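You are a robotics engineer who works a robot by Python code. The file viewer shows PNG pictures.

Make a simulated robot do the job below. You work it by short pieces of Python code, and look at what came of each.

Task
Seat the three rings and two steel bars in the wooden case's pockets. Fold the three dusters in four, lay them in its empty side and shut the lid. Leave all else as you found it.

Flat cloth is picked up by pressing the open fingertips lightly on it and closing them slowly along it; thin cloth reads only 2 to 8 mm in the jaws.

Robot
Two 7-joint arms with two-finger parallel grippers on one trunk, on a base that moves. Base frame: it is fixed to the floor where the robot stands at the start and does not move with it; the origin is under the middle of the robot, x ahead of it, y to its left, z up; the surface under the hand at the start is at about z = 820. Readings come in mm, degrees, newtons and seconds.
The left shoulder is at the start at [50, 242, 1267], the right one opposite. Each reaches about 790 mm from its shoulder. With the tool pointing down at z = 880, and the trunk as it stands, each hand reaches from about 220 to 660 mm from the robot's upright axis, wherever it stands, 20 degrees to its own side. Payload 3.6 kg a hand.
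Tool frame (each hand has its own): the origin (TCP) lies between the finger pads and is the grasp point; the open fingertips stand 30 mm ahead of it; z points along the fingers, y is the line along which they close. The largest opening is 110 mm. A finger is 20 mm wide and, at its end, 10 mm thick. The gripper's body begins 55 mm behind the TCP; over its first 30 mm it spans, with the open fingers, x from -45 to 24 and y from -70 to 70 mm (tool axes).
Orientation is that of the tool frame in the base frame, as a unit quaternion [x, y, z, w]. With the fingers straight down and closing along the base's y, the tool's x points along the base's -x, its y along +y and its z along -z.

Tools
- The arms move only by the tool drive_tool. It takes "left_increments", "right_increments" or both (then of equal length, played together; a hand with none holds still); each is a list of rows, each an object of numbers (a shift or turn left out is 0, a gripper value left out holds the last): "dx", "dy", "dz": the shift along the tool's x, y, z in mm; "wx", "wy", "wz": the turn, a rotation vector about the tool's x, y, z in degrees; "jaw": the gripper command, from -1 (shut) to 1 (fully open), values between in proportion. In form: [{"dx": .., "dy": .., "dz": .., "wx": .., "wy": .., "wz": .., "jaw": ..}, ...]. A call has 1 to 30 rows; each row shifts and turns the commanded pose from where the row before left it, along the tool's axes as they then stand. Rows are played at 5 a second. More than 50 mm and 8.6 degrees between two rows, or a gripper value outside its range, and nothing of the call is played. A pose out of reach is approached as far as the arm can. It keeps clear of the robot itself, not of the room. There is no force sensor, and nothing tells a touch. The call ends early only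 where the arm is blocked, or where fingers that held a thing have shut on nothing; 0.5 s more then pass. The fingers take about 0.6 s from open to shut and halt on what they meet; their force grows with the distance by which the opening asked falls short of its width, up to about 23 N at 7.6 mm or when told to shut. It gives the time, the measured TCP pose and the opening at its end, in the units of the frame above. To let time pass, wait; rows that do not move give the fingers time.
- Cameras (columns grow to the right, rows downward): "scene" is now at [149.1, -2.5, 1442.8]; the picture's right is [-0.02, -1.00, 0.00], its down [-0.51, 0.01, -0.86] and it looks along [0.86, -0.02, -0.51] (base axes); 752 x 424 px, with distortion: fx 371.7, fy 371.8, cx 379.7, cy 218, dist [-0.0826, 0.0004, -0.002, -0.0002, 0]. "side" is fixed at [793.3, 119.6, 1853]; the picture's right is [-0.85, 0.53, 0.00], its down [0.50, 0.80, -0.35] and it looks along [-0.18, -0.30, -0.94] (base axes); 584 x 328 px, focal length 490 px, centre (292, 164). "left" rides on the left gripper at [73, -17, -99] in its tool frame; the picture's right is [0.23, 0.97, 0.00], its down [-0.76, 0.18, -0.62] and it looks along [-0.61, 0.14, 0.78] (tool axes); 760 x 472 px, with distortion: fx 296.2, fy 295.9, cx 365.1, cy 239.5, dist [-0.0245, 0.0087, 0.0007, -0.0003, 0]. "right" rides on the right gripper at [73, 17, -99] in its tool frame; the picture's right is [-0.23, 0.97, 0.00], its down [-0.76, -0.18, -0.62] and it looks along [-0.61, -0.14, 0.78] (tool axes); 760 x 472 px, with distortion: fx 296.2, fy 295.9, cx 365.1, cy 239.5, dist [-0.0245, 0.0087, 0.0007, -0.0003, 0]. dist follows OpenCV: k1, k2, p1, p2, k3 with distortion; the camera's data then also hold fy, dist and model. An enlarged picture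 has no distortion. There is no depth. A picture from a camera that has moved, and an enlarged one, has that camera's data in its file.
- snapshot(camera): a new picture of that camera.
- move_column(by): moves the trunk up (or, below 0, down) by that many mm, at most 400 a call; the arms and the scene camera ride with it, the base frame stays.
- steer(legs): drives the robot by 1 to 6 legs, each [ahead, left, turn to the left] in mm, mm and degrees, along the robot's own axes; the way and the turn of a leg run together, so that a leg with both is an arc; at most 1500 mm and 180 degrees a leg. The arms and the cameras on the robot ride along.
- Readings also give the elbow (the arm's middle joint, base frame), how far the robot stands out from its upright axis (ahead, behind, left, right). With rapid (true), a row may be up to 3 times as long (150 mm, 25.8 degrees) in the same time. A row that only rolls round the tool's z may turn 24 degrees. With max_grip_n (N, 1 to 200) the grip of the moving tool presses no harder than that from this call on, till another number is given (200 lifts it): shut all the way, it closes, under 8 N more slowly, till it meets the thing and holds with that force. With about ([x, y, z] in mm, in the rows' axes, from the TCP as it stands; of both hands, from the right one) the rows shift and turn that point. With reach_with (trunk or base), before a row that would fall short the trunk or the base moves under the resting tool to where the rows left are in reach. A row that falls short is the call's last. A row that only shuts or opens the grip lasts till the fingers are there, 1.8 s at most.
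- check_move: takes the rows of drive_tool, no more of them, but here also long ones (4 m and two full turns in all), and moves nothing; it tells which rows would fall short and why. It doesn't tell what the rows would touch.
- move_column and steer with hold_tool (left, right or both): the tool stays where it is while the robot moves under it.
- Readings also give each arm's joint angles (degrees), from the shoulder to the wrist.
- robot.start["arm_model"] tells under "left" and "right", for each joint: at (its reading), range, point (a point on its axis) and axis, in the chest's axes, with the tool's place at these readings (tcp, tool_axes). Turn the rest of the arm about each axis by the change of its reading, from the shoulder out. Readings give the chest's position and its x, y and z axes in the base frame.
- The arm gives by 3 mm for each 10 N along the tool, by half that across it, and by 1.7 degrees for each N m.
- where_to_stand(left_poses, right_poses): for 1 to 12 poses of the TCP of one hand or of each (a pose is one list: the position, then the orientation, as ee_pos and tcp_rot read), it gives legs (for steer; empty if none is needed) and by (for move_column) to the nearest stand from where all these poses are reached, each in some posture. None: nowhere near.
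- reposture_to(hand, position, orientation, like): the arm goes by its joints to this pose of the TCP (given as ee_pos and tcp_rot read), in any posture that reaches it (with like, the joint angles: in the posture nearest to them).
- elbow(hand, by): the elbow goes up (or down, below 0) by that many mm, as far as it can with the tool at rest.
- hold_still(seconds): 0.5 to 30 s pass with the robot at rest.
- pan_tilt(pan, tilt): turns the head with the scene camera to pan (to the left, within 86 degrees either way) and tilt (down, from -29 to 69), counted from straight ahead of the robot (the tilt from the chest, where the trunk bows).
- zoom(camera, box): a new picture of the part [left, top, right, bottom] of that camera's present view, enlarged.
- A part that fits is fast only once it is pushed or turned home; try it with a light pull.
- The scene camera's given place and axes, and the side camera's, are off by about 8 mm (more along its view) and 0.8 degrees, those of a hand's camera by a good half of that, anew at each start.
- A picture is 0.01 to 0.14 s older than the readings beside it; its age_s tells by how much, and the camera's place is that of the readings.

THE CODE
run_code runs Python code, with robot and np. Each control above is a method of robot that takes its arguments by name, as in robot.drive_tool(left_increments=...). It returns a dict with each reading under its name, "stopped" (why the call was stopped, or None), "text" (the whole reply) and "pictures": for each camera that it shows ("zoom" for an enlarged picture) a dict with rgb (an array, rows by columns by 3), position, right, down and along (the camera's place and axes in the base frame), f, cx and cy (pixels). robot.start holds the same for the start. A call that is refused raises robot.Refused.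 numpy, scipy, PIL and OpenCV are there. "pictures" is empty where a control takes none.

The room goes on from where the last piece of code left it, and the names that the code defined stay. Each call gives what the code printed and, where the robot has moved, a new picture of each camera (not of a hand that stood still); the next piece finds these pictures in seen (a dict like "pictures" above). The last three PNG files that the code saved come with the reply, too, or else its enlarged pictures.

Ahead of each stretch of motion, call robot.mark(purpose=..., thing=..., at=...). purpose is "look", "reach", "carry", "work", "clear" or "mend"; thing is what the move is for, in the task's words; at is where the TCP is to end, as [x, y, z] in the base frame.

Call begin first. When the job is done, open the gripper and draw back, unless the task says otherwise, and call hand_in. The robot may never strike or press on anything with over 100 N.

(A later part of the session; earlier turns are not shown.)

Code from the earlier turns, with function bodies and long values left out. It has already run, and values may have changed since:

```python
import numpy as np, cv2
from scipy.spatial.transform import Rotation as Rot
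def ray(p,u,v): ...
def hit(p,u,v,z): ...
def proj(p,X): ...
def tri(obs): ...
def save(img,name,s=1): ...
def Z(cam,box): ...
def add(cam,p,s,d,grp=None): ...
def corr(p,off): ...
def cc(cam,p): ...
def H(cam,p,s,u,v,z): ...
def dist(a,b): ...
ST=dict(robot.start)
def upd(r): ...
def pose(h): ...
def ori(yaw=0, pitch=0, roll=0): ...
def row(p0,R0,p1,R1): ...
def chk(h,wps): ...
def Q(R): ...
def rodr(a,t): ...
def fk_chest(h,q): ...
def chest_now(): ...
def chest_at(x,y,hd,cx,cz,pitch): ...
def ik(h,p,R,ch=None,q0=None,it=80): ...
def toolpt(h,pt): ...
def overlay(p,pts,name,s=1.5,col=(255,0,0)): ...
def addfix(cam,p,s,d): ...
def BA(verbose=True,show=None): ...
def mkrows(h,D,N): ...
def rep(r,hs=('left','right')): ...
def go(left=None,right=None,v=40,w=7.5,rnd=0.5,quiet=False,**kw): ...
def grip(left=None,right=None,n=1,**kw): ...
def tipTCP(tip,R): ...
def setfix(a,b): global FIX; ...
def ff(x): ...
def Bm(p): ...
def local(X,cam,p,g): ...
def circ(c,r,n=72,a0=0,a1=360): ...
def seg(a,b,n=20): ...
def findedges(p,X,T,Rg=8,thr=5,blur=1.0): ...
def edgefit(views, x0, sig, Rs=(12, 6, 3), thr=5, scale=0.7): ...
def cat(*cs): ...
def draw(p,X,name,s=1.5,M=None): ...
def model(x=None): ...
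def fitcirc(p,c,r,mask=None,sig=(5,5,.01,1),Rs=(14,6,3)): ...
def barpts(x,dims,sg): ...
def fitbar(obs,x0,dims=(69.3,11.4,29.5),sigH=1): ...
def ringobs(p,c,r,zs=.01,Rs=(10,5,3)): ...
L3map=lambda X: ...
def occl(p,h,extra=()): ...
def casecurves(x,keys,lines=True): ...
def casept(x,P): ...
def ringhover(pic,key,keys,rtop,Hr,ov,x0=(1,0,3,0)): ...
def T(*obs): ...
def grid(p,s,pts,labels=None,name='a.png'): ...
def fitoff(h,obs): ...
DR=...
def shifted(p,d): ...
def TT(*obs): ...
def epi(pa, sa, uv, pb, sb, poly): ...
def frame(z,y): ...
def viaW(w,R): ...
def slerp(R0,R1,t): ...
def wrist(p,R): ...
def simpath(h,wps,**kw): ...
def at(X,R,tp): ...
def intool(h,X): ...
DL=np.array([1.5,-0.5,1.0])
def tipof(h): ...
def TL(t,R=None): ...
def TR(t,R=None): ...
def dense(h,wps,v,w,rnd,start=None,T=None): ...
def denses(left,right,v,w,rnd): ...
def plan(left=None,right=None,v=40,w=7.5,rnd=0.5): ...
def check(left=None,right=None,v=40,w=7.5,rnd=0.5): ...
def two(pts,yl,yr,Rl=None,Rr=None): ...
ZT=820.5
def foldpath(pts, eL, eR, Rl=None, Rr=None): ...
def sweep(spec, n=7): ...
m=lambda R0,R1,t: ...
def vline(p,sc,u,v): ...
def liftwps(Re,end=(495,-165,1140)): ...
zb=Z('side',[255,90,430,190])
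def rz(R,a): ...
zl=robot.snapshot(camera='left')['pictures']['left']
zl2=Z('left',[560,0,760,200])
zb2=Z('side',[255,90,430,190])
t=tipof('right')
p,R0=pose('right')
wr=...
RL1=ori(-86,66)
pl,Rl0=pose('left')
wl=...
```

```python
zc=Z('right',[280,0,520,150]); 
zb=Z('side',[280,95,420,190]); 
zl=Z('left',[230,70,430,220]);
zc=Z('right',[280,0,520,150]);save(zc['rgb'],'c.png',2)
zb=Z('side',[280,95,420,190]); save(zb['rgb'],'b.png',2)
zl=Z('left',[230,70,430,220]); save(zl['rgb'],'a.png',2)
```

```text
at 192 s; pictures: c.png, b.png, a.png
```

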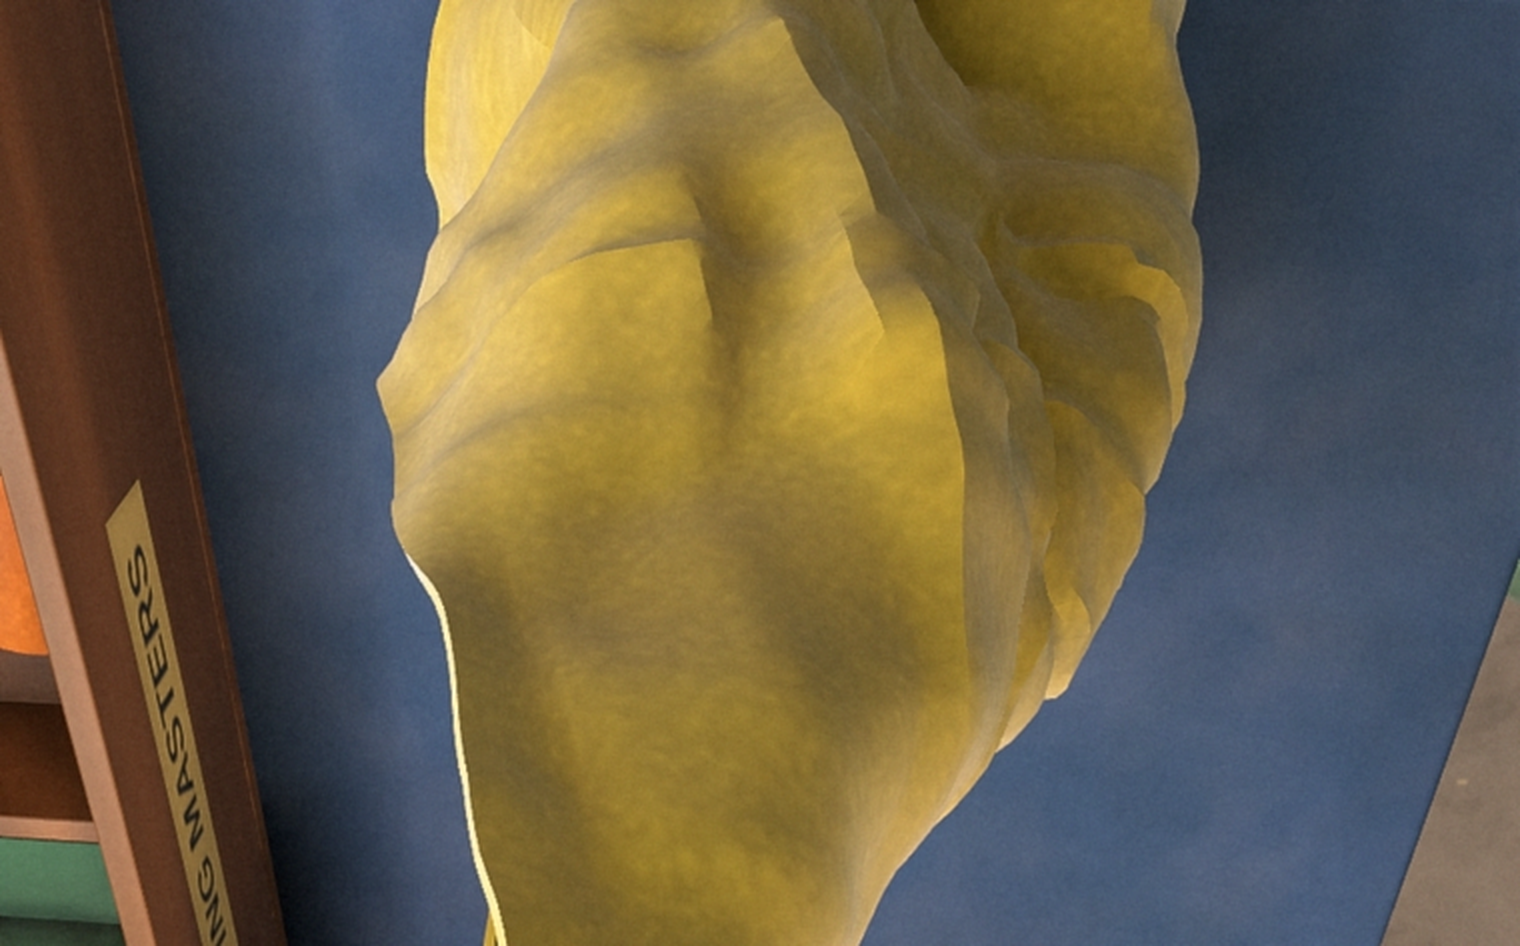

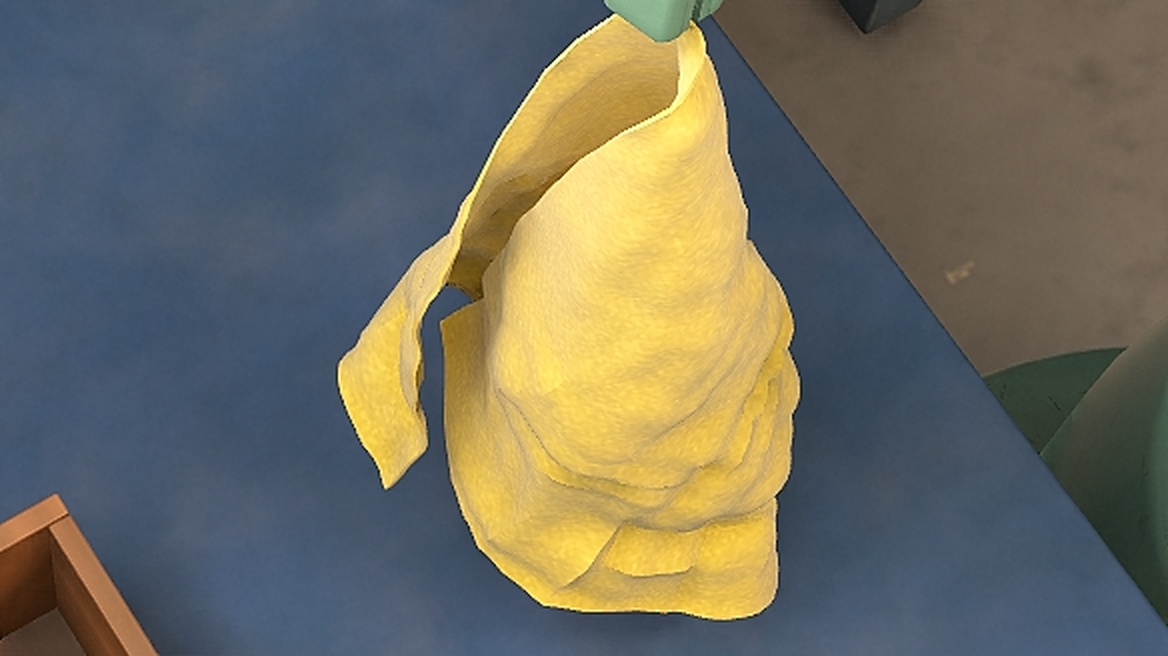

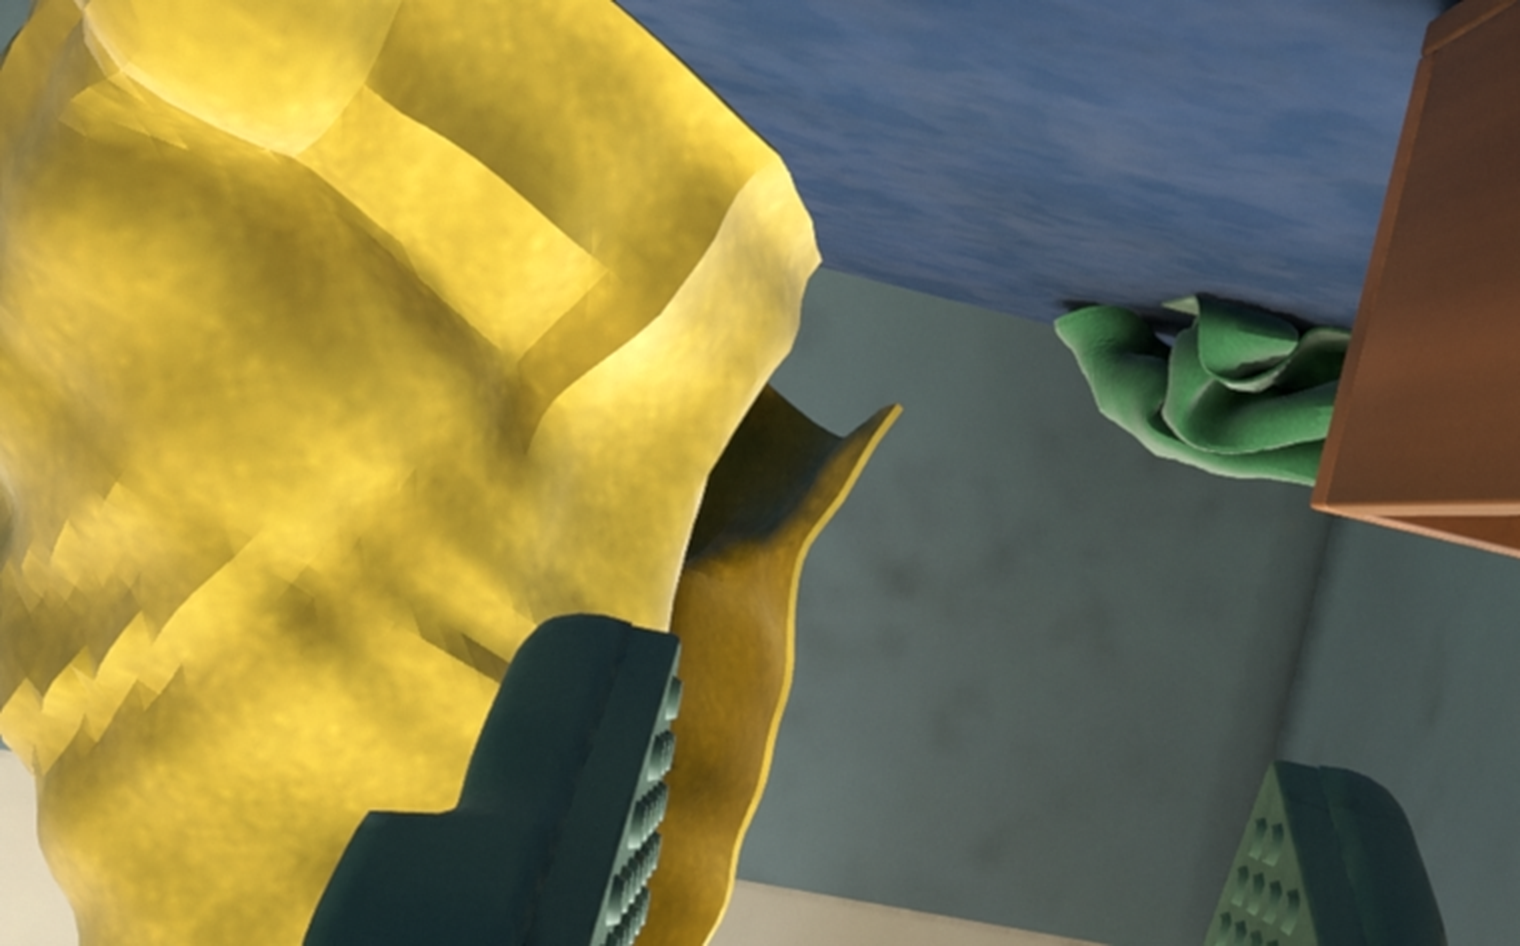

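```python
sb=cc('side',zb);sl=shifted(cc('left',zl),-DL);sr=shifted(cc('right',zc),-DR)
print('corner',TT((sb,2,388,488),(sl,2,898,406)))
print('corner3',TT((sb,2,388,488),(sl,2,898,406),(sr,2,377,382)))
print('up edge',epi(sl,2,(803,545),sb,2,[(388,488),(427,445),(420,380),(425,320),(450,270)]))
print('up edge',epi(sl,2,(790,680),sb,2,[(388,488),(427,445),(420,380),(425,320),(450,270)]))
print('bottom edge',epi(sl,2,(842,437),sb,2,[(388,488),(365,440),(340,390),(338,365),(360,335)]))
print('bottom edge',epi(sl,2,(770,385),sb,2,[(388,488),(365,440),(340,390),(338,365),(360,335)]))
print('other',epi(sl,2,(820,260),sb,2,[(441,322),(443,400),(455,490),(480,550),(545,604)]))
print('other',epi(sl,2,(795,345),sb,2,[(441,322),(443,400),(455,490),(480,550),(545,604)]))
for uv in [(441,322),(443,400),(455,490),(480,550),(545,604)]:
    print(uv,[H('side',zb,2,*uv,z) for z in (870,900,930)])
```

```text
corner (array([ 555.5, -152.7,  905.9]), [1.0, 1.0])
corner3 (array([ 559.7, -146.2,  911.8]), [5.8, 6.8, 9.0])
up edge (array([ 546.1, -150.8,  928.5]), np.float64(0.05), (420, 453))
up edge (array([ 547.5, -147.4,  948.5]), np.float64(0.08), (426, 439))
bottom edge (array([ 551.2, -180.9,  909.9]), np.float64(0.0), (348, 405))
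bottom edge (array([ 538.8, -198.4,  903. ]), np.float64(0.02), (350, 349))
other (array([ 539.2, -124.8,  892.6]), np.float64(1.45), (480, 550))
other (array([ 537.8, -107.5,  905.4]), np.float64(0.02), (517, 581))
(441, 322) [array([ 500. , -201.9,  870. ]), array([ 508.9, -192.1,  900. ]), array([ 517.8, -182.3,  930. ])]
(443, 400) [array([ 514.4, -179. ,  870. ]), array([ 522.8, -169.9,  900. ]), array([ 531.3, -160.8,  930. ])]
(455, 490) [array([ 528. , -151.5,  870. ]), array([ 536.1, -143.3,  900. ]), array([ 544.1, -135. ,  930. ])]
(480, 550) [array([ 532.5, -130.7,  870. ]), array([ 540.4, -123.1,  900. ]), array([ 548.3, -115.4,  930. ])]
(545, 604) [array([ 525.2, -105.2,  870. ]), array([533.3, -98.4, 900. ]), array([541.5, -91.5, 930. ])]
at 192 s; pictures: none, as the robot has not moved
```

```python
C1=np.array([555.5,-152.7,905.9])
pts={'C':C1,'up1':[546.1,-150.8,928.5],'up2':[547.5,-147.4,948.5],'bot1':[551.2,-180.9,909.9],'bot2':[538.8,-198.4,903],'in1':[539.2,-124.8,892.6],'in2':[537.8,-107.5,905.4],'in3':[535,-146,895],'in4':[523,-170,900],'in5':[509,-192,900]}
for yaw,ro in [(-108,12),(-115,12)]:
    RP=ori(yaw,68)*Rot.from_euler('z',ro,degrees=True)
    print(yaw,ro,RP.as_matrix().T.round(2).tolist())
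    for k,v in pts.items(): print('  ',k,RP.inv().apply(np.array(v)-C1).round(1))
    tipP=C1+RP.apply([-9,3,17])
    simpath('left',[(TL(tipP-RP.apply([0,0,50]),RP),RP,30),(TL(tipP,RP),RP,30)])
```

```text
-108 12 [[0.31, 0.28, -0.91], [0.91, -0.38, 0.19], [-0.29, -0.88, -0.37]]
   C [0. 0. 0.]
   up1 [-22.9  -4.9  -7.4]
   up2 [-39.6  -1.  -18.3]
   bot1 [-13.    7.5  24.6]
   bot2 [-15.6   1.5  46.2]
   in1 [ 14.9 -27.8 -14.9]
   in2 [  7.8 -33.1 -34.6]
   in3 [  5.4 -23.2   4. ]
   in4 [ -9.7 -24.1  26.8]
   in5 [-20.3 -28.5  50.2]
left end q [ 82.6  13.5 -70.   84.6 132.8 -61.1 -50.6] elbow end [478.  273.5 948.7] min z 949.0 min x 401.0 max err 0.0
-115 12 [[0.34, 0.24, -0.91], [0.85, -0.48, 0.19], [-0.39, -0.84, -0.37]]
   C [0. 0. 0.]
   up1 [-23.3  -4.6  -6.4]
   up2 [-40.1  -1.2 -17.3]
   bot1 [-12.   10.7  23.9]
   bot2 [-14.3   7.3  46. ]
   in1 [ 13.3 -30.  -12.1]
   in2 [  5.4 -37.1 -30.9]
   in3 [  4.5 -22.8   6.5]
   in4 [-10.  -20.5  29.5]
   in5 [-20.2 -21.8  53.5]
left end q [ 83.4  10.1 -68.9  77.2 141.5 -71.4 -55.6] elbow end [481.2 255.2 952.5] min z 953.0 min x 401.0 max err 0.0
at 192 s; pictures: none, as the robot has not moved
```

```python
RP=ori(-112,68)*Rot.from_euler('z',12,degrees=True)
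tipP=C1+RP.apply([-8,5,20])
a1=C1+RP.apply([-8,9,-85]);a2=C1+RP.apply([-8,6,-28])
print(a1,a2,tipP)
wl=[(TL(a1,RP),RP,32,30),(TL(a2,RP),RP,30,18)]
# lowest / farthest parts of the hand against the case (front face x=643, rim 905)
for w_ in wl+[(TL(tipP,RP),RP)]:
    print([ (w_[0]+w_[1].apply(q)).round() for q in ([24,70,-55],[24,52,-140],[98,-17,-100],[0,40,-190])])
simpath('left',wl)
if check(left=wl):
    robot.mark(purpose='reach',thing='yellow duster (second corner)',at=[float(x) for x in TL(tipP,RP)])
    go(left=wl)
    zb=Z('side',[280,115,400,195]); save(zb['rgb'],'b.png',2)
    zl=Z('left',[250,90,470,230]); save(zl['rgb'],'a.png',2)
```

```text
[590.3 -85.7 946.7] [ 567.9 -133.4  924.8] [ 550.3 -174.2  906.6]
[array([691., -38., 971.]), array([ 704.,   43., 1000.]), array([654.,  59., 904.]), array([ 703.,   85., 1038.])]
[array([668., -85., 949.]), array([682.,  -4., 978.]), array([632.,  11., 882.]), array([ 681.,   38., 1016.])]
[array([ 651., -126.,  931.]), array([664., -45., 960.]), array([614., -30., 864.]), array([663.,  -3., 998.])]
left end q [ 84.6  16.2 -67.5  80.6 143.2 -71.9 -53.8] elbow end [480.4 288.1 960.9] min z 961.0 min x 401.0 max err 0.0
10 rows: every row is in reach
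t=194.3 stopped=None
 left [ 582.3 -104.3  942.7] zaxis [-0.327, -0.828, -0.456] yaxis [0.87, -0.452, 0.198] w=31.4 q=[88, 16, -70, 81, 141, -73, -50] el=[486, 289, 979]
at 195 s; pictures: scene, left, side, b.png, a.png
```

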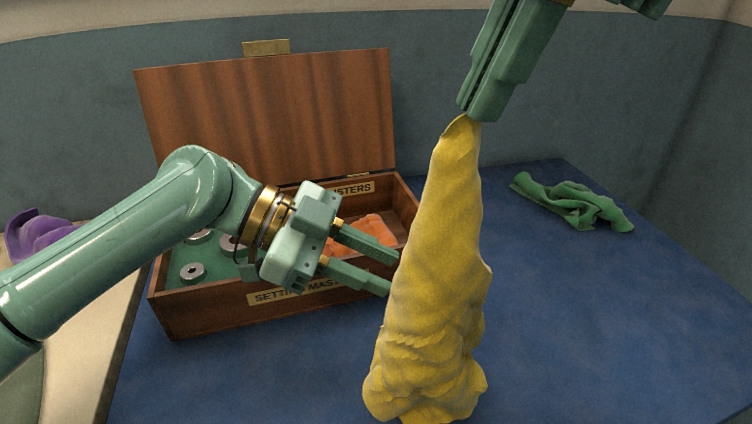

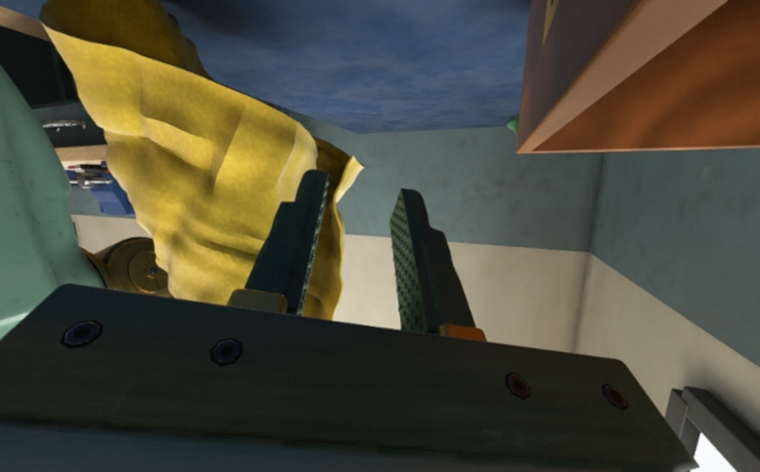

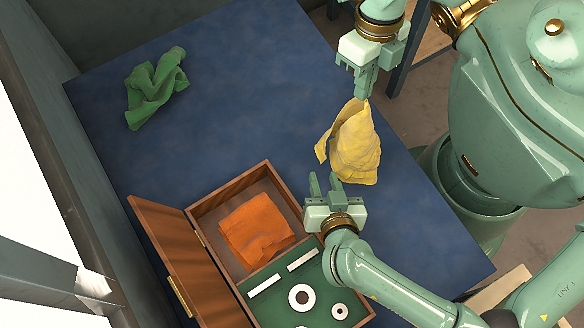

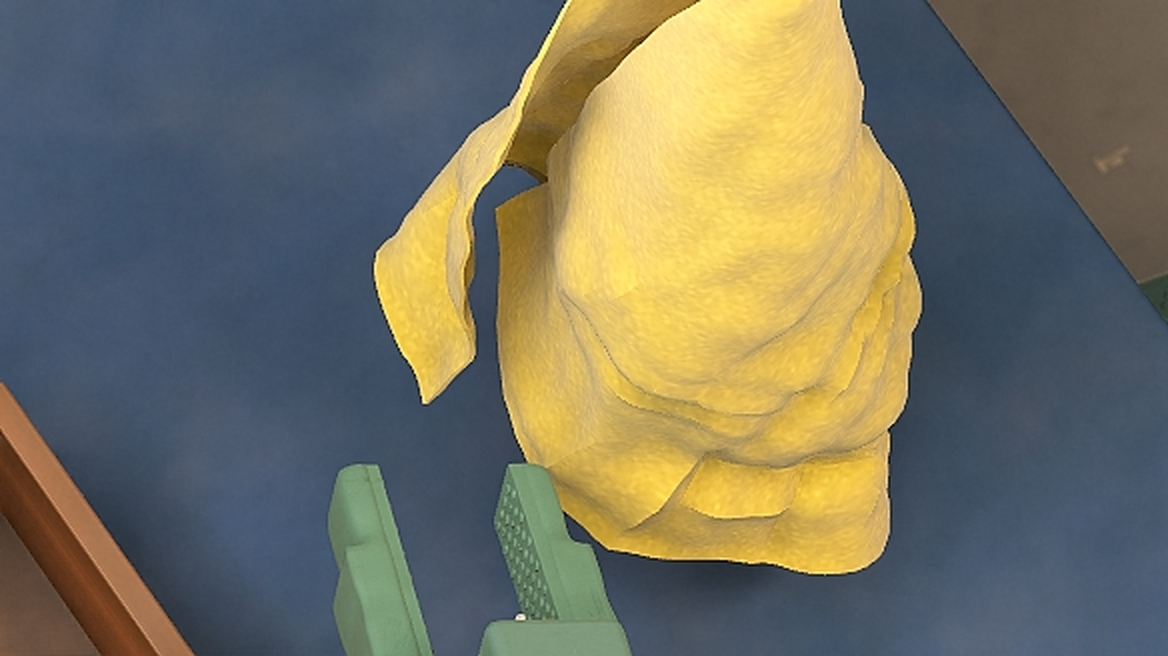

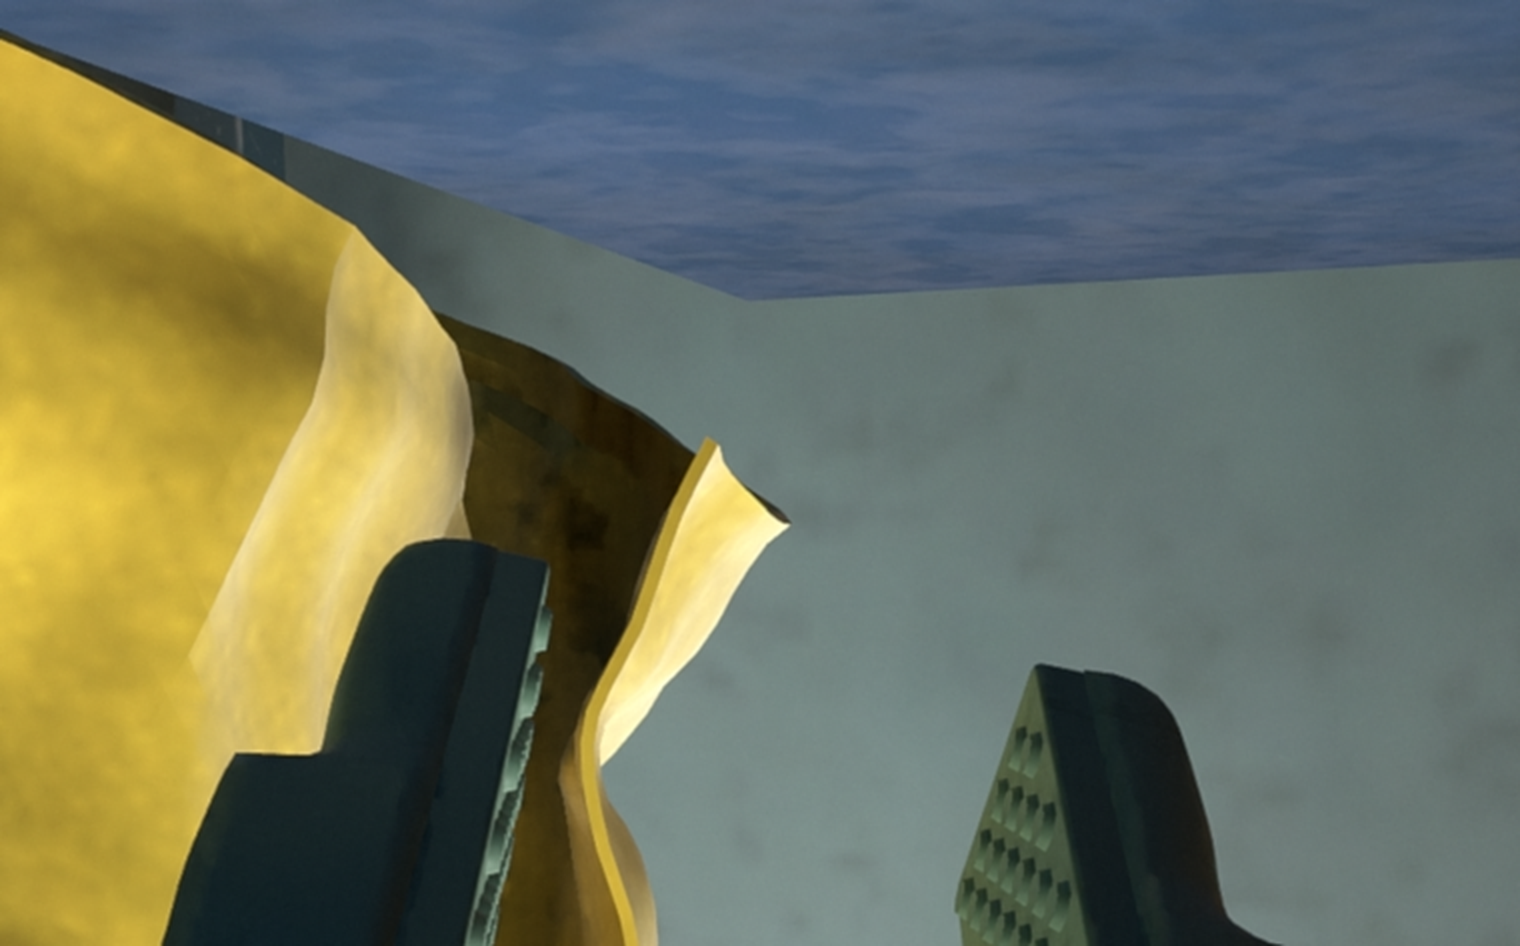

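```python
za=Z('scene',[130,150,430,350]); save(za['rgb'],'a.png',2)
zs=Z('side',[110,140,400,328]); save(zs['rgb'],'b.png',2)
za2=Z('scene',[200,220,330,310]); save(za2['rgb'],'c.png',2)
print([toolpt('left',q).round() for q in ([73,-17,-99],[98,-17,-100],[98,5,-120],[98,-40,-120],[24,52,-55],[24,52,-140])])
print(za['rgb'].shape,zs['rgb'].shape)
```

```text
[array([627.,  10., 921.]), array([636.,  19., 900.]), array([662.,  25., 913.]), array([623.,  46., 904.]), array([654., -74., 957.]), array([682.,  -4., 996.])]
(421, 752, 3) (328, 584, 3)
at 195 s; pictures: a.png, b.png, c.png
```

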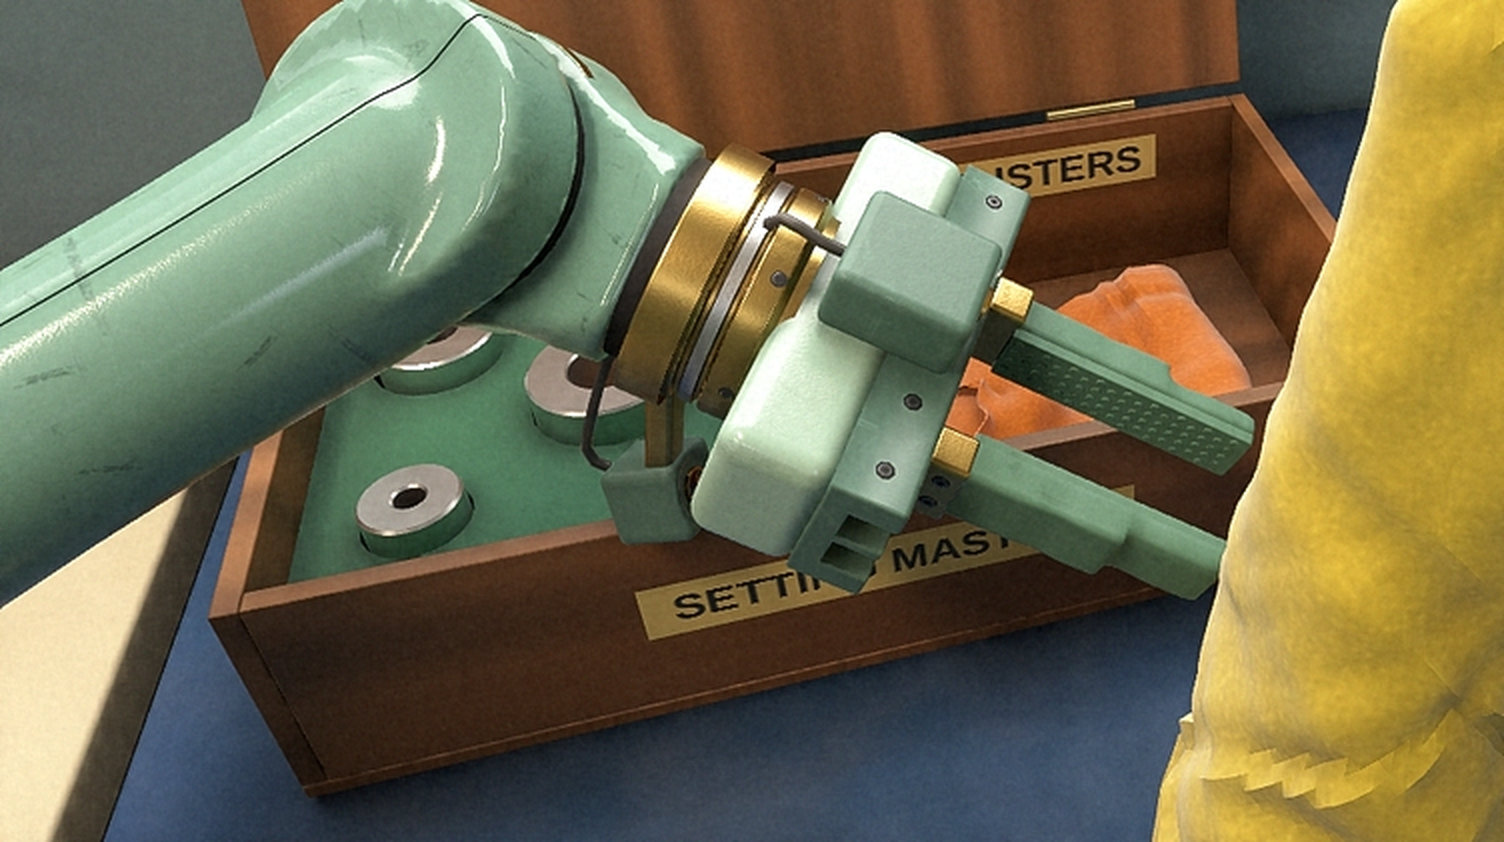

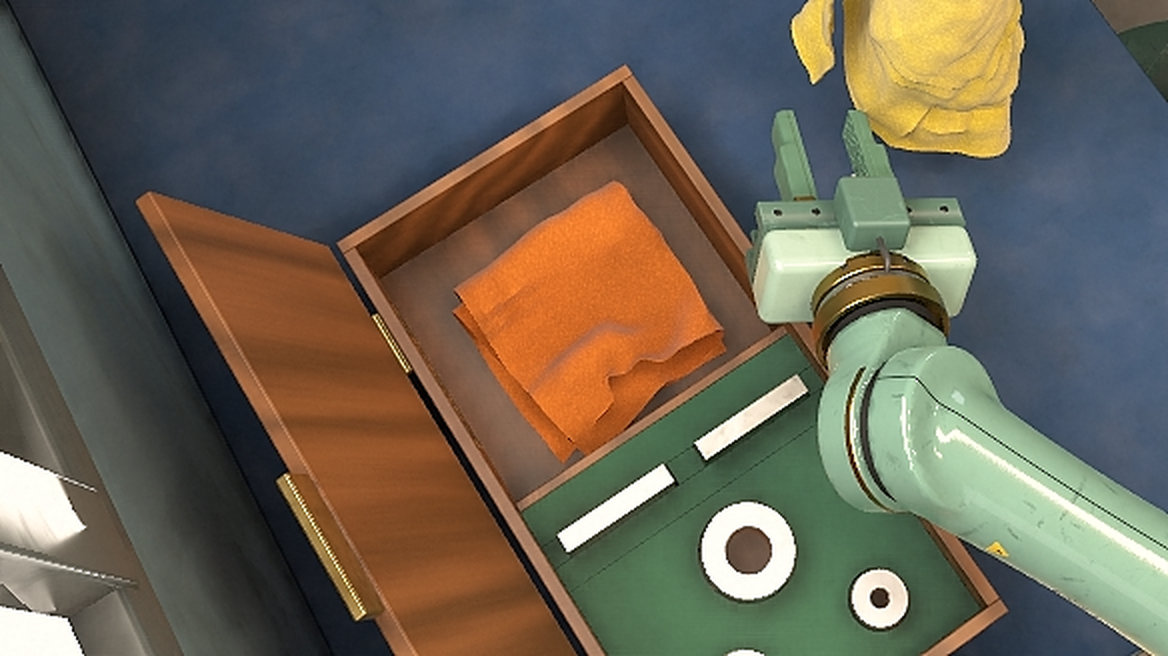

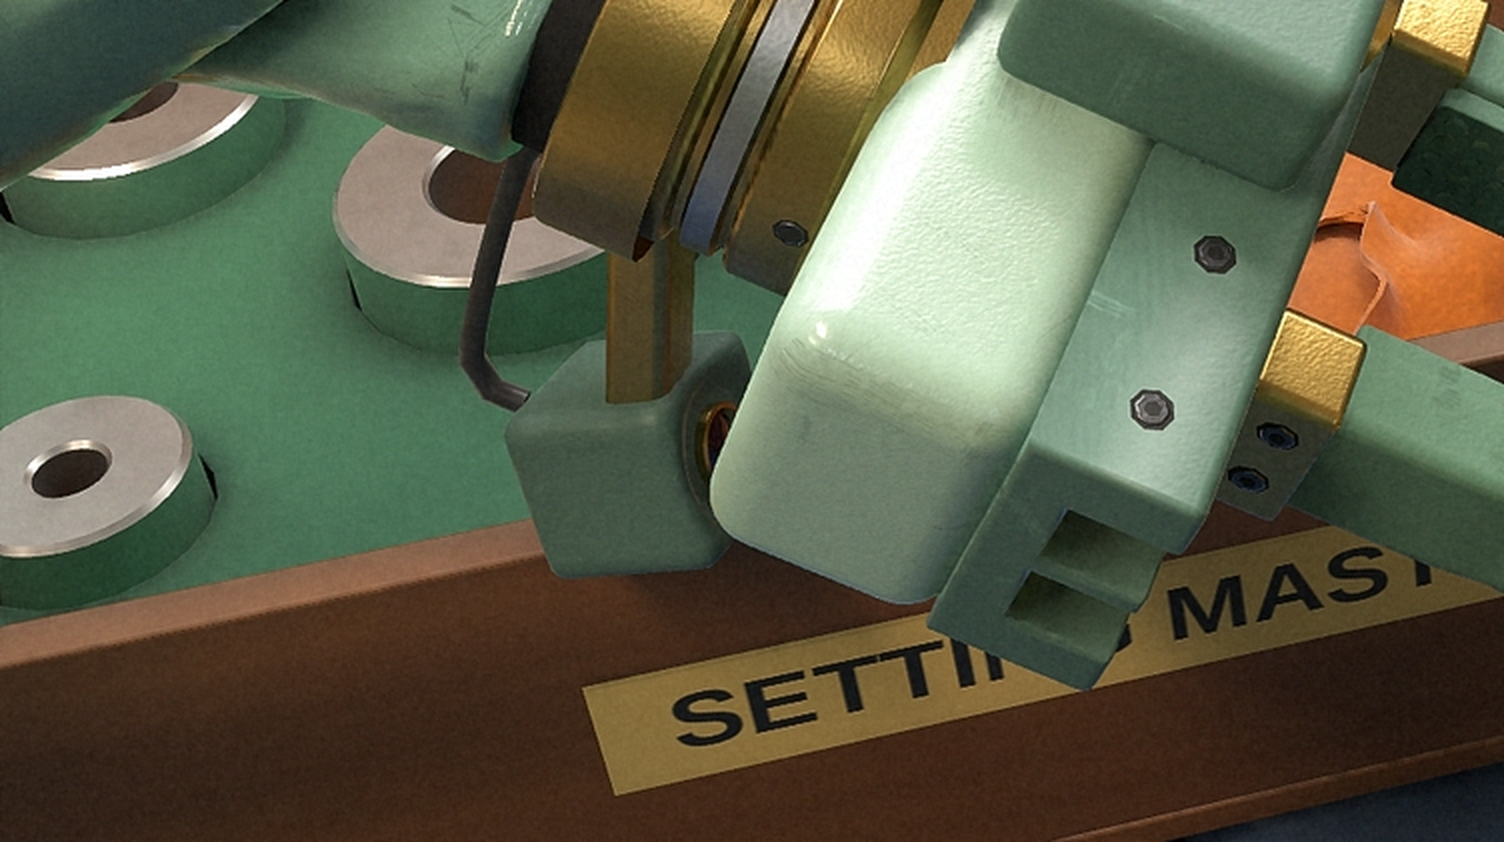

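```python
for nm,uv in [('FR',(627,65)),('BR',(337,245)),('FL',(1008,609))]:
    print(nm,H('side',zs,2,*uv,905))
print('FL scene',H('scene',za,2,208,617,905),'BR scene',H('scene',za,2,1243,95,905))
print('lid corner',TT((cc('side',zs),2,150,192),(cc('scene',seen['scene']),1,388,48)))
sb=cc('side',zb);sl2=shifted(cc('left',zl),-DL)
Cn,e=TT((sb,2,425,403),(sl2,2,712,440));print('corner',Cn,e)
U1=epi(sl2,2,(590,715),sb,2,[(425,403),(475,360),(468,300),(470,230),(500,160)]);print(U1)
B1=TT((sb,2,375,262),(sl2,2,790,524));print(B1)
for X in (Cn,U1[0],B1[0]): print(intool('left',X+DL))
print(TL(a2,RP),pose('left')[0],np.degrees((RP.inv()*pose('left')[1]).as_rotvec()))
```

```text
FR [ 642.7 -227.3  905. ]
BR [ 843.4 -220.1  905. ]
FL [630.2 151.3 905. ]
FL scene [631.2 152.4 905. ] BR scene [ 842.1 -220.7  905. ]
lid corner (array([ 896. , -218.3, 1102.5]), [0.3, 0.3])
corner [ 555.1 -156.9  906.6] [0.6, 0.6]
(array([ 546.2, -152.7,  929. ]), np.float64(0.0), (467, 367))
(array([ 546.5, -194.9,  911.6]), [1.0, 1.0])
[ 3.4 -5.2 68.4]
[-18.  -10.5  57.6]
[-16.8   5.4 100.4]
[ 579.8 -108.1  937. ] [ 582.3 -104.3  942.7] [0.7 5.1 0.7]
at 195 s; pictures: none, as the robot has not moved
```

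```python
CASE=dict(FR=np.array([642.7,-227.3]),BR=np.array([843.0,-220.3]),FL=np.array([630.6,151.8]))
def casexy(X):
    ex=CASE['BR']-CASE['FR'];ex/=np.linalg.norm(ex);ey=np.array([-ex[1],ex[0]])
    X=np.atleast_2d(X);d=X[:,:2]-CASE['FR'];return np.c_[d@ex,d@ey,X[:,2]]
def boxpts(c,ax,n=5):
    g=np.linspace(-1,1,n);return np.array([c+a*ax[0]+b*ax[1]+d*ax[2] for a in g for b in g for d in g if max(abs(a),abs(b),abs(d))==1])
def handpts(h,jaw):
    s=-1 if h=='left' else 1
    al=np.array([-.61,-.14*s,.78]);dn=np.array([-.76,-.18*s,-.62]);rt=np.array([-.23*s,.97,0])
    cam=boxpts(np.array([73,17*s,-99])-18*al,[17*al,18*dn,18*rt])
    body=boxpts(np.array([0,0,-85.]),[np.array([25.,0,0]),np.array([0,56.,0]),np.array([0,0,30.])],7)
    box=boxpts(np.array([-35,0,-72.]),[np.array([12.,0,0]),np.array([0,20.,0]),np.array([0,0,18.])],3)
    wr_=np.array([[42*np.cos(a),42*np.sin(a),z] for a in np.linspace(0,6.28,13) for z in (-120,-160,-200,-230)])
    fin=np.concatenate([np.concatenate([boxpts(np.array([0,sg*(jaw/2+5),18.5]),[np.array([10.,0,0]),np.array([0,5.,0]),np.array([0,0,11.5])],3),boxpts(np.array([0,sg*(jaw/2+7.5),-24]),[np.array([10.,0,0]),np.array([0,7.5,0]),np.array([0,0,31.])],5)]) for sg in(1,-1)])
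    return dict(cam=cam,body=np.concatenate([body,box]),wrist=wr_,fingers=fin)
def sdbox(P,lo,hi):
    lo=np.array(lo,float);hi=np.array(hi,float);d=np.maximum(lo-P,P-hi)
    return np.linalg.norm(np.maximum(d,0),axis=1)+np.minimum(d.max(1),0)
def casedist(W,lid=True):
    P=casexy(W);L,Wd=201,379.5
    ds=[sdbox(P,[0,0,820],[9,Wd,905]),sdbox(P,[L-9,0,820],[L,Wd,905]),sdbox(P,[0,0,820],[L,8,905]),sdbox(P,[0,Wd-9,820],[L,Wd,905]),sdbox(P,[0,177,820],[L,Wd,883]),sdbox(P,[0,195,820],[L,Wd,900])]
    if lid:
        a=np.radians(13);Q=P-[L+4,0,907];Q=np.c_[Q[:,0]*np.cos(a)-Q[:,2]*np.sin(a),Q[:,1],Q[:,0]*np.sin(a)+Q[:,2]*np.cos(a)]
        ds.append(sdbox(Q,[0,0,0],[10,Wd,203]))
    return np.min(ds,0)
def clear(h,wps,start=None,lid=True,prof=False):
    P,Qs,J,tot=dense(h,wps,40,7.5,.5,start=start);D=DL if h=='left' else DR;out={}
    for i in np.linspace(0,len(P)-1,40).astype(int):
        R=Rot.from_quat(Qs[i])
        for k,pt in handpts(h,J[i]).items():
            W=P[i]-D+R.apply(pt);out.setdefault(k,[]).append((casedist(W,lid).min(),W[:,2].min()-ZT))
    m={k:np.array(v).min(0).round(1).tolist() for k,v in out.items()};print(h,'clearance [case, table]',m)
    if prof: print({k:np.array(v)[::3,0].round().tolist() for k,v in out.items()})
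    return min(v[0] for v in m.values())
p,R=pose('left');clear('left',[(p,R,31)])
pts={'C':Cn,'up1':U1[0],'bot1':[551.2,-182,909.9],'bot2':B1[0],'in1':[539.2,-124.8,892.6],'in2':[537.8,-107.5,905.4],'in3':[535,-146,895],'in4':[523,-170,900],'in5':[509,-192,900]}
for yaw,pi,ro in [(-108,60,0),(-108,60,5),(-106,62,5)]:
    RQ=ori(yaw,pi)*Rot.from_euler('z',ro,degrees=True)
    print(yaw,pi,ro,{k:RQ.inv().apply(np.array(v)-Cn).round().tolist() for k,v in pts.items()})
    for zz in(-30,18):
        clear('left',[(TL(Cn+RQ.apply([-8,4,zz]),RQ),RQ,30)],start=(TL(Cn+RQ.apply([-8,4,zz]),RQ),RQ))
```

```text
left clearance [case, table] {'cam': [-4.7, 74.8], 'body': [45.5, 113.5], 'wrist': [54.9, 139.4], 'fingers': [43.2, 93.8]}
-108 60 0 {'C': [0.0, 0.0, 0.0], 'up1': [-19.0, -10.0, -12.0], 'bot1': [-15.0, 4.0, 20.0], 'bot2': [-24.0, 4.0, 31.0], 'in1': [25.0, -25.0, -15.0], 'in2': [22.0, -32.0, -35.0], 'in3': [12.0, -23.0, 2.0], 'in4': [-6.0, -27.0, 23.0], 'in5': [-18.0, -33.0, 45.0]}
left clearance [case, table] {'cam': [18.5, 83.4], 'body': [44.3, 128.8], 'wrist': [65.9, 146.6], 'fingers': [45.5, 99.3]}
left clearance [case, table] {'cam': [26.9, 59.4], 'body': [21.2, 104.8], 'wrist': [46.5, 122.6], 'fingers': [45.4, 75.3]}
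-108 60 5 {'C': [0.0, 0.0, 0.0], 'up1': [-20.0, -8.0, -12.0], 'bot1': [-15.0, 5.0, 20.0], 'bot2': [-23.0, 6.0, 31.0], 'in1': [23.0, -27.0, -15.0], 'in2': [19.0, -34.0, -35.0], 'in3': [10.0, -23.0, 2.0], 'in4': [-8.0, -26.0, 23.0], 'in5': [-21.0, -31.0, 45.0]}
left clearance [case, table] {'cam': [10.3, 83.5], 'body': [48.3, 125.0], 'wrist': [65.5, 147.0], 'fingers': [47.4, 97.7]}
left clearance [case, table] {'cam': [20.3, 59.5], 'body': [25.6, 101.0], 'wrist': [47.6, 123.0], 'fingers': [47.2, 73.7]}
-106 62 5 {'C': [0.0, 0.0, 0.0], 'up1': [-20.0, -8.0, -12.0], 'bot1': [-14.0, 4.0, 21.0], 'bot2': [-22.0, 4.0, 32.0], 'in1': [23.0, -26.0, -17.0], 'in2': [18.0, -32.0, -37.0], 'in3': [11.0, -23.0, 1.0], 'in4': [-7.0, -27.0, 22.0], 'in5': [-19.0, -33.0, 44.0]}
left clearance [case, table] {'cam': [15.5, 76.4], 'body': [45.2, 121.1], 'wrist': [61.5, 141.0], 'fingers': [47.1, 96.8]}
left clearance [case, table] {'cam': [24.6, 53.8], 'body': [23.7, 98.6], 'wrist': [44.8, 118.4], 'fingers': [47.0, 74.2]}
at 195 s; pictures: none, as the robot has not moved
```

```python
RQ=ori(-108,60)*Rot.from_euler('z',5,degrees=True)
Rw=ori(-112,57)*Rot.from_euler('z',11,degrees=True)
tl=tipof('left');b1=Cn+RQ.apply([-9,2,-30])
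wl=[(TL(tl+[0,0,3],Rw),Rw,31,12),(TL(b1,RQ),RQ,28,12)]
clear('left',wl,prof=True)
cmd=(TL(a2,RP),RP)
def from_cmd(h,cmd):
    ST[h+'_ee_pos']=list(cmd[0]);ST[h+'_tcp_rot']=list(cmd[1].as_quat())
print(tl,b1)
from_cmd('left',cmd)
robot.mark(purpose='mend',thing='left camera housing off the case rim',at=[float(x) for x in wl[-1][0]])
go(left=wl,w=5)
print(tipof('left'),np.degrees((RQ.inv()*pose('left')[1]).as_rotvec()))
zb=Z('side',[280,115,400,195]); save(zb['rgb'],'b.png',2)
zl=Z('left',[250,90,470,230]); save(zl['rgb'],'a.png',2)
```

```text
left clearance [case, table] {'cam': [-4.7, 74.8], 'body': [45.5, 113.5], 'wrist': [54.9, 139.4], 'fingers': [43.4, 93.9]}
{'cam': [-5.0, -5.0, -4.0, -3.0, -2.0, 2.0, 5.0, 6.0, 4.0, 5.0, 9.0, 11.0, 12.0, 12.0], 'body': [46.0, 46.0, 46.0, 47.0, 49.0, 51.0, 53.0, 54.0, 53.0, 51.0, 50.0, 50.0, 49.0, 49.0], 'wrist': [55.0, 55.0, 56.0, 58.0, 61.0, 65.0, 68.0, 69.0, 68.0, 68.0, 67.0, 67.0, 67.0, 67.0], 'fingers': [43.0, 43.0, 44.0, 44.0, 45.0, 45.0, 46.0, 47.0, 48.0, 49.0, 50.0, 50.0, 50.0, 50.0]}
[ 571.  -128.6  928. ] [ 562.9 -136.9  929.5]
t=196.1 stopped=None
 left [ 571.4 -113.3  945.5] zaxis [-0.271, -0.82, -0.505] yaxis [0.931, -0.356, 0.077] w=28.5 q=[92, 18, -73, 87, 136, -67, -37] el=[488, 295, 994]
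[ 561.8 -137.4  929.4] [0.3 0.3 0.3]
at 197 s; pictures: scene, left, side, b.png, a.png
```

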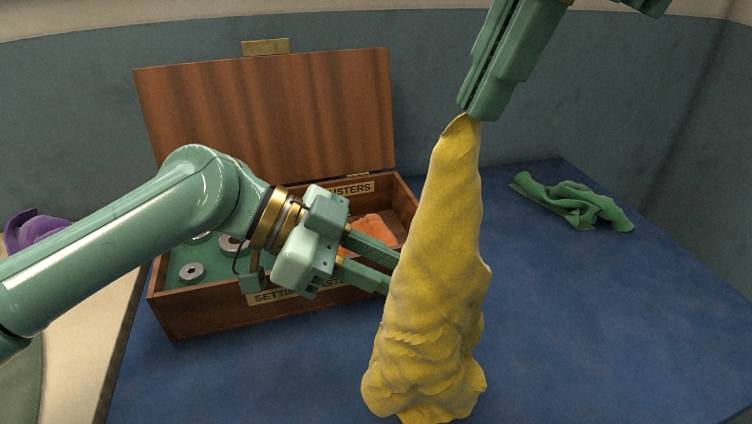

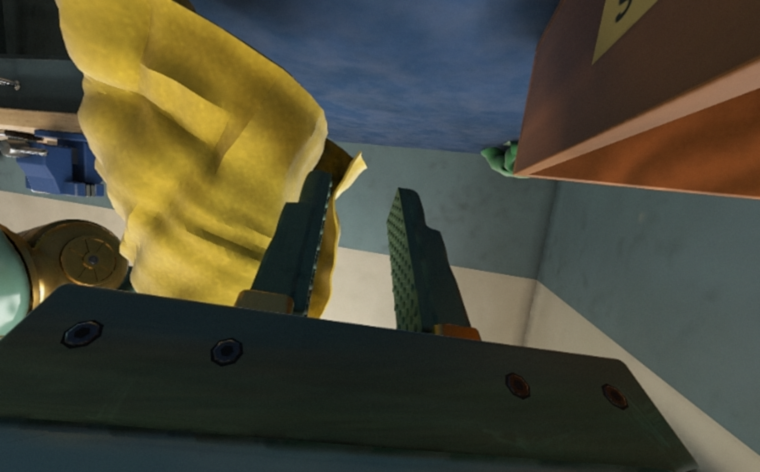

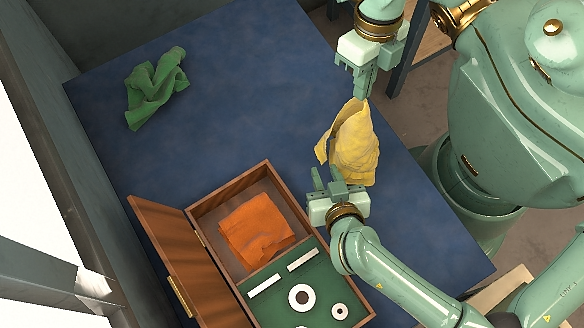

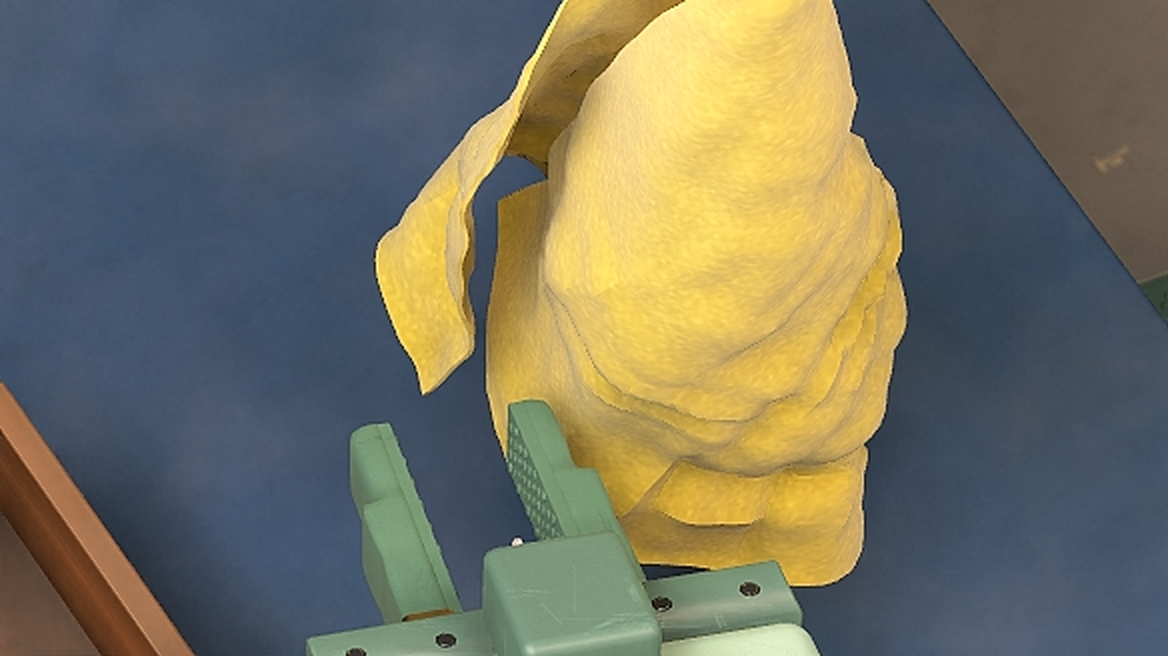

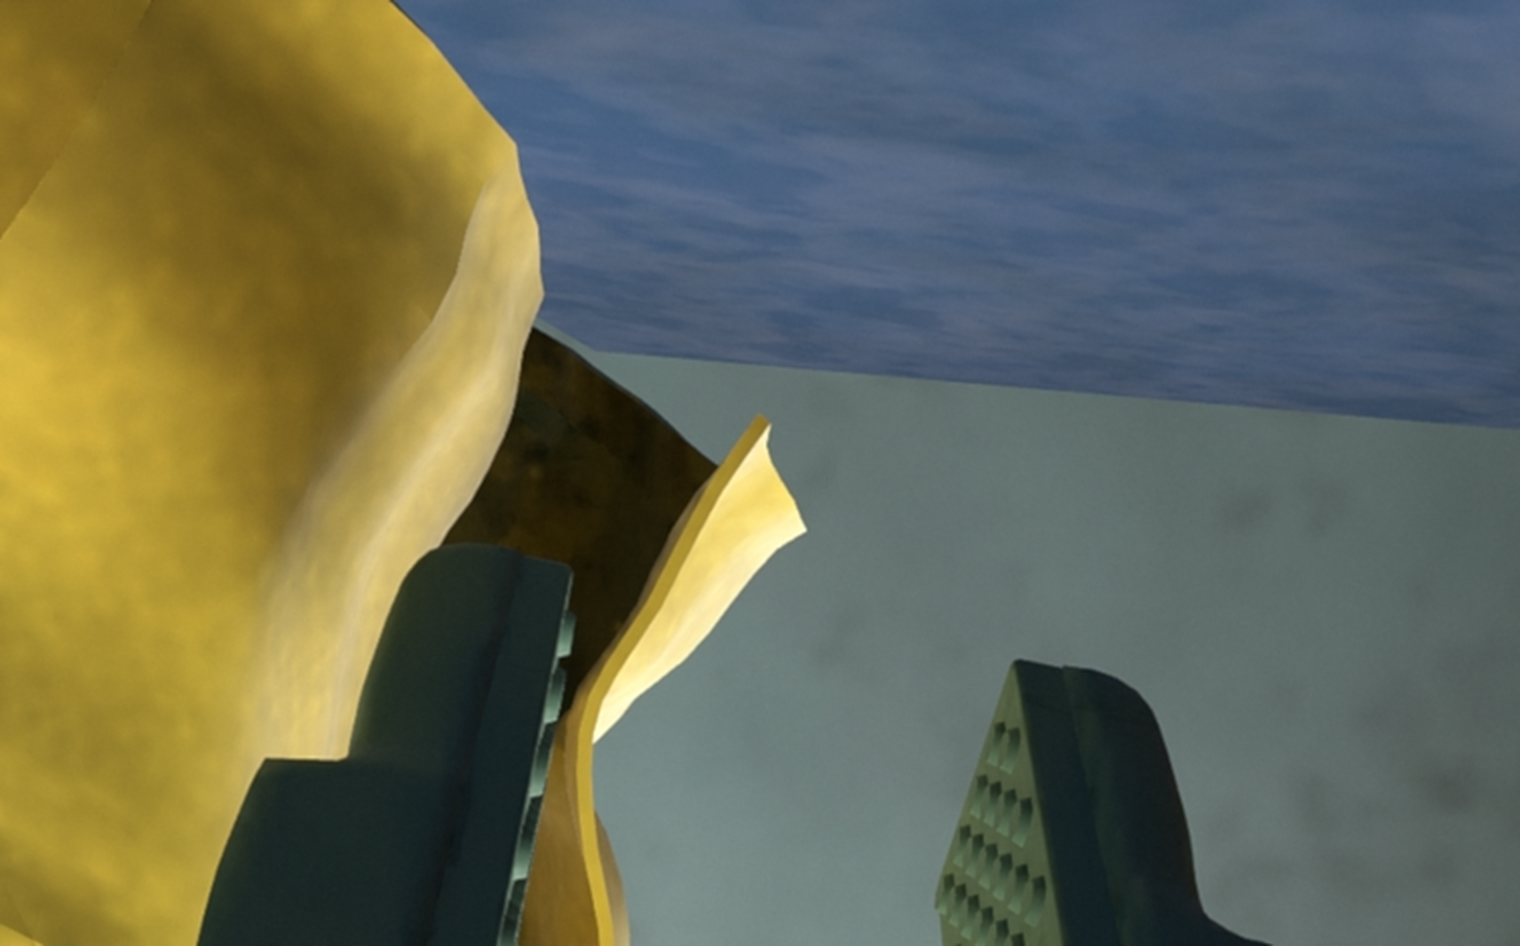

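```python
sb=cc('side',zb);sl3=shifted(cc('left',zl),-DL)
Cn,e=TT((sb,2,424,394),(sl3,2,764,417));print('corner',Cn,e)
U1=epi(sl3,2,(588,705),sb,2,[(424,394),(473,352),(466,300),(470,230),(500,160)]);print(U1)
U0=epi(sl3,2,(660,580),sb,2,[(424,394),(473,352),(466,300),(470,230),(500,160)]);print(U0)
B1=TT((sb,2,376,258),(sl3,2,806,530));print(B1)
I1=epi(sl3,2,(543,295),sb,2,[(498,200),(490,300),(486,360),(495,420),(510,470)]);print(I1)
for X in (Cn,U0[0],U1[0],B1[0],I1[0]): print(intool('left',X+DL))
# where the near finger's tip is, seen by the two cameras
Ft=TT((sb,2,510,404),(sl3,2,572,567));print(Ft)
grid(sb,2,[toolpt('left',[s*10,y,30])-DL for s in(1,-1) for y in(-14.2,14.2)],name='a.png')
```

```text
corner [ 553.8 -159.3  905.6] [0.6, 0.6]
(array([ 543.9, -154.9,  929.5]), np.float64(0.1), (470, 355))
(array([ 548.2, -156.7,  919.1]), np.float64(0.02), (449, 373))
(array([ 546.8, -196.1,  910.7]), [2.3, 2.3])
(array([ 540.6, -145.1,  900.4]), np.float64(0.41), (495, 420))
[ 8.6 -1.4 62.1]
[-3.2 -6.6 54.7]
[-12.3 -10.4  49.2]
[-14.    5.6  91.6]
[ 16.3 -19.2  56.7]
(array([ 543. , -142.2,  920.1]), [3.1, 3.1])
at 197 s; pictures: a.png
```

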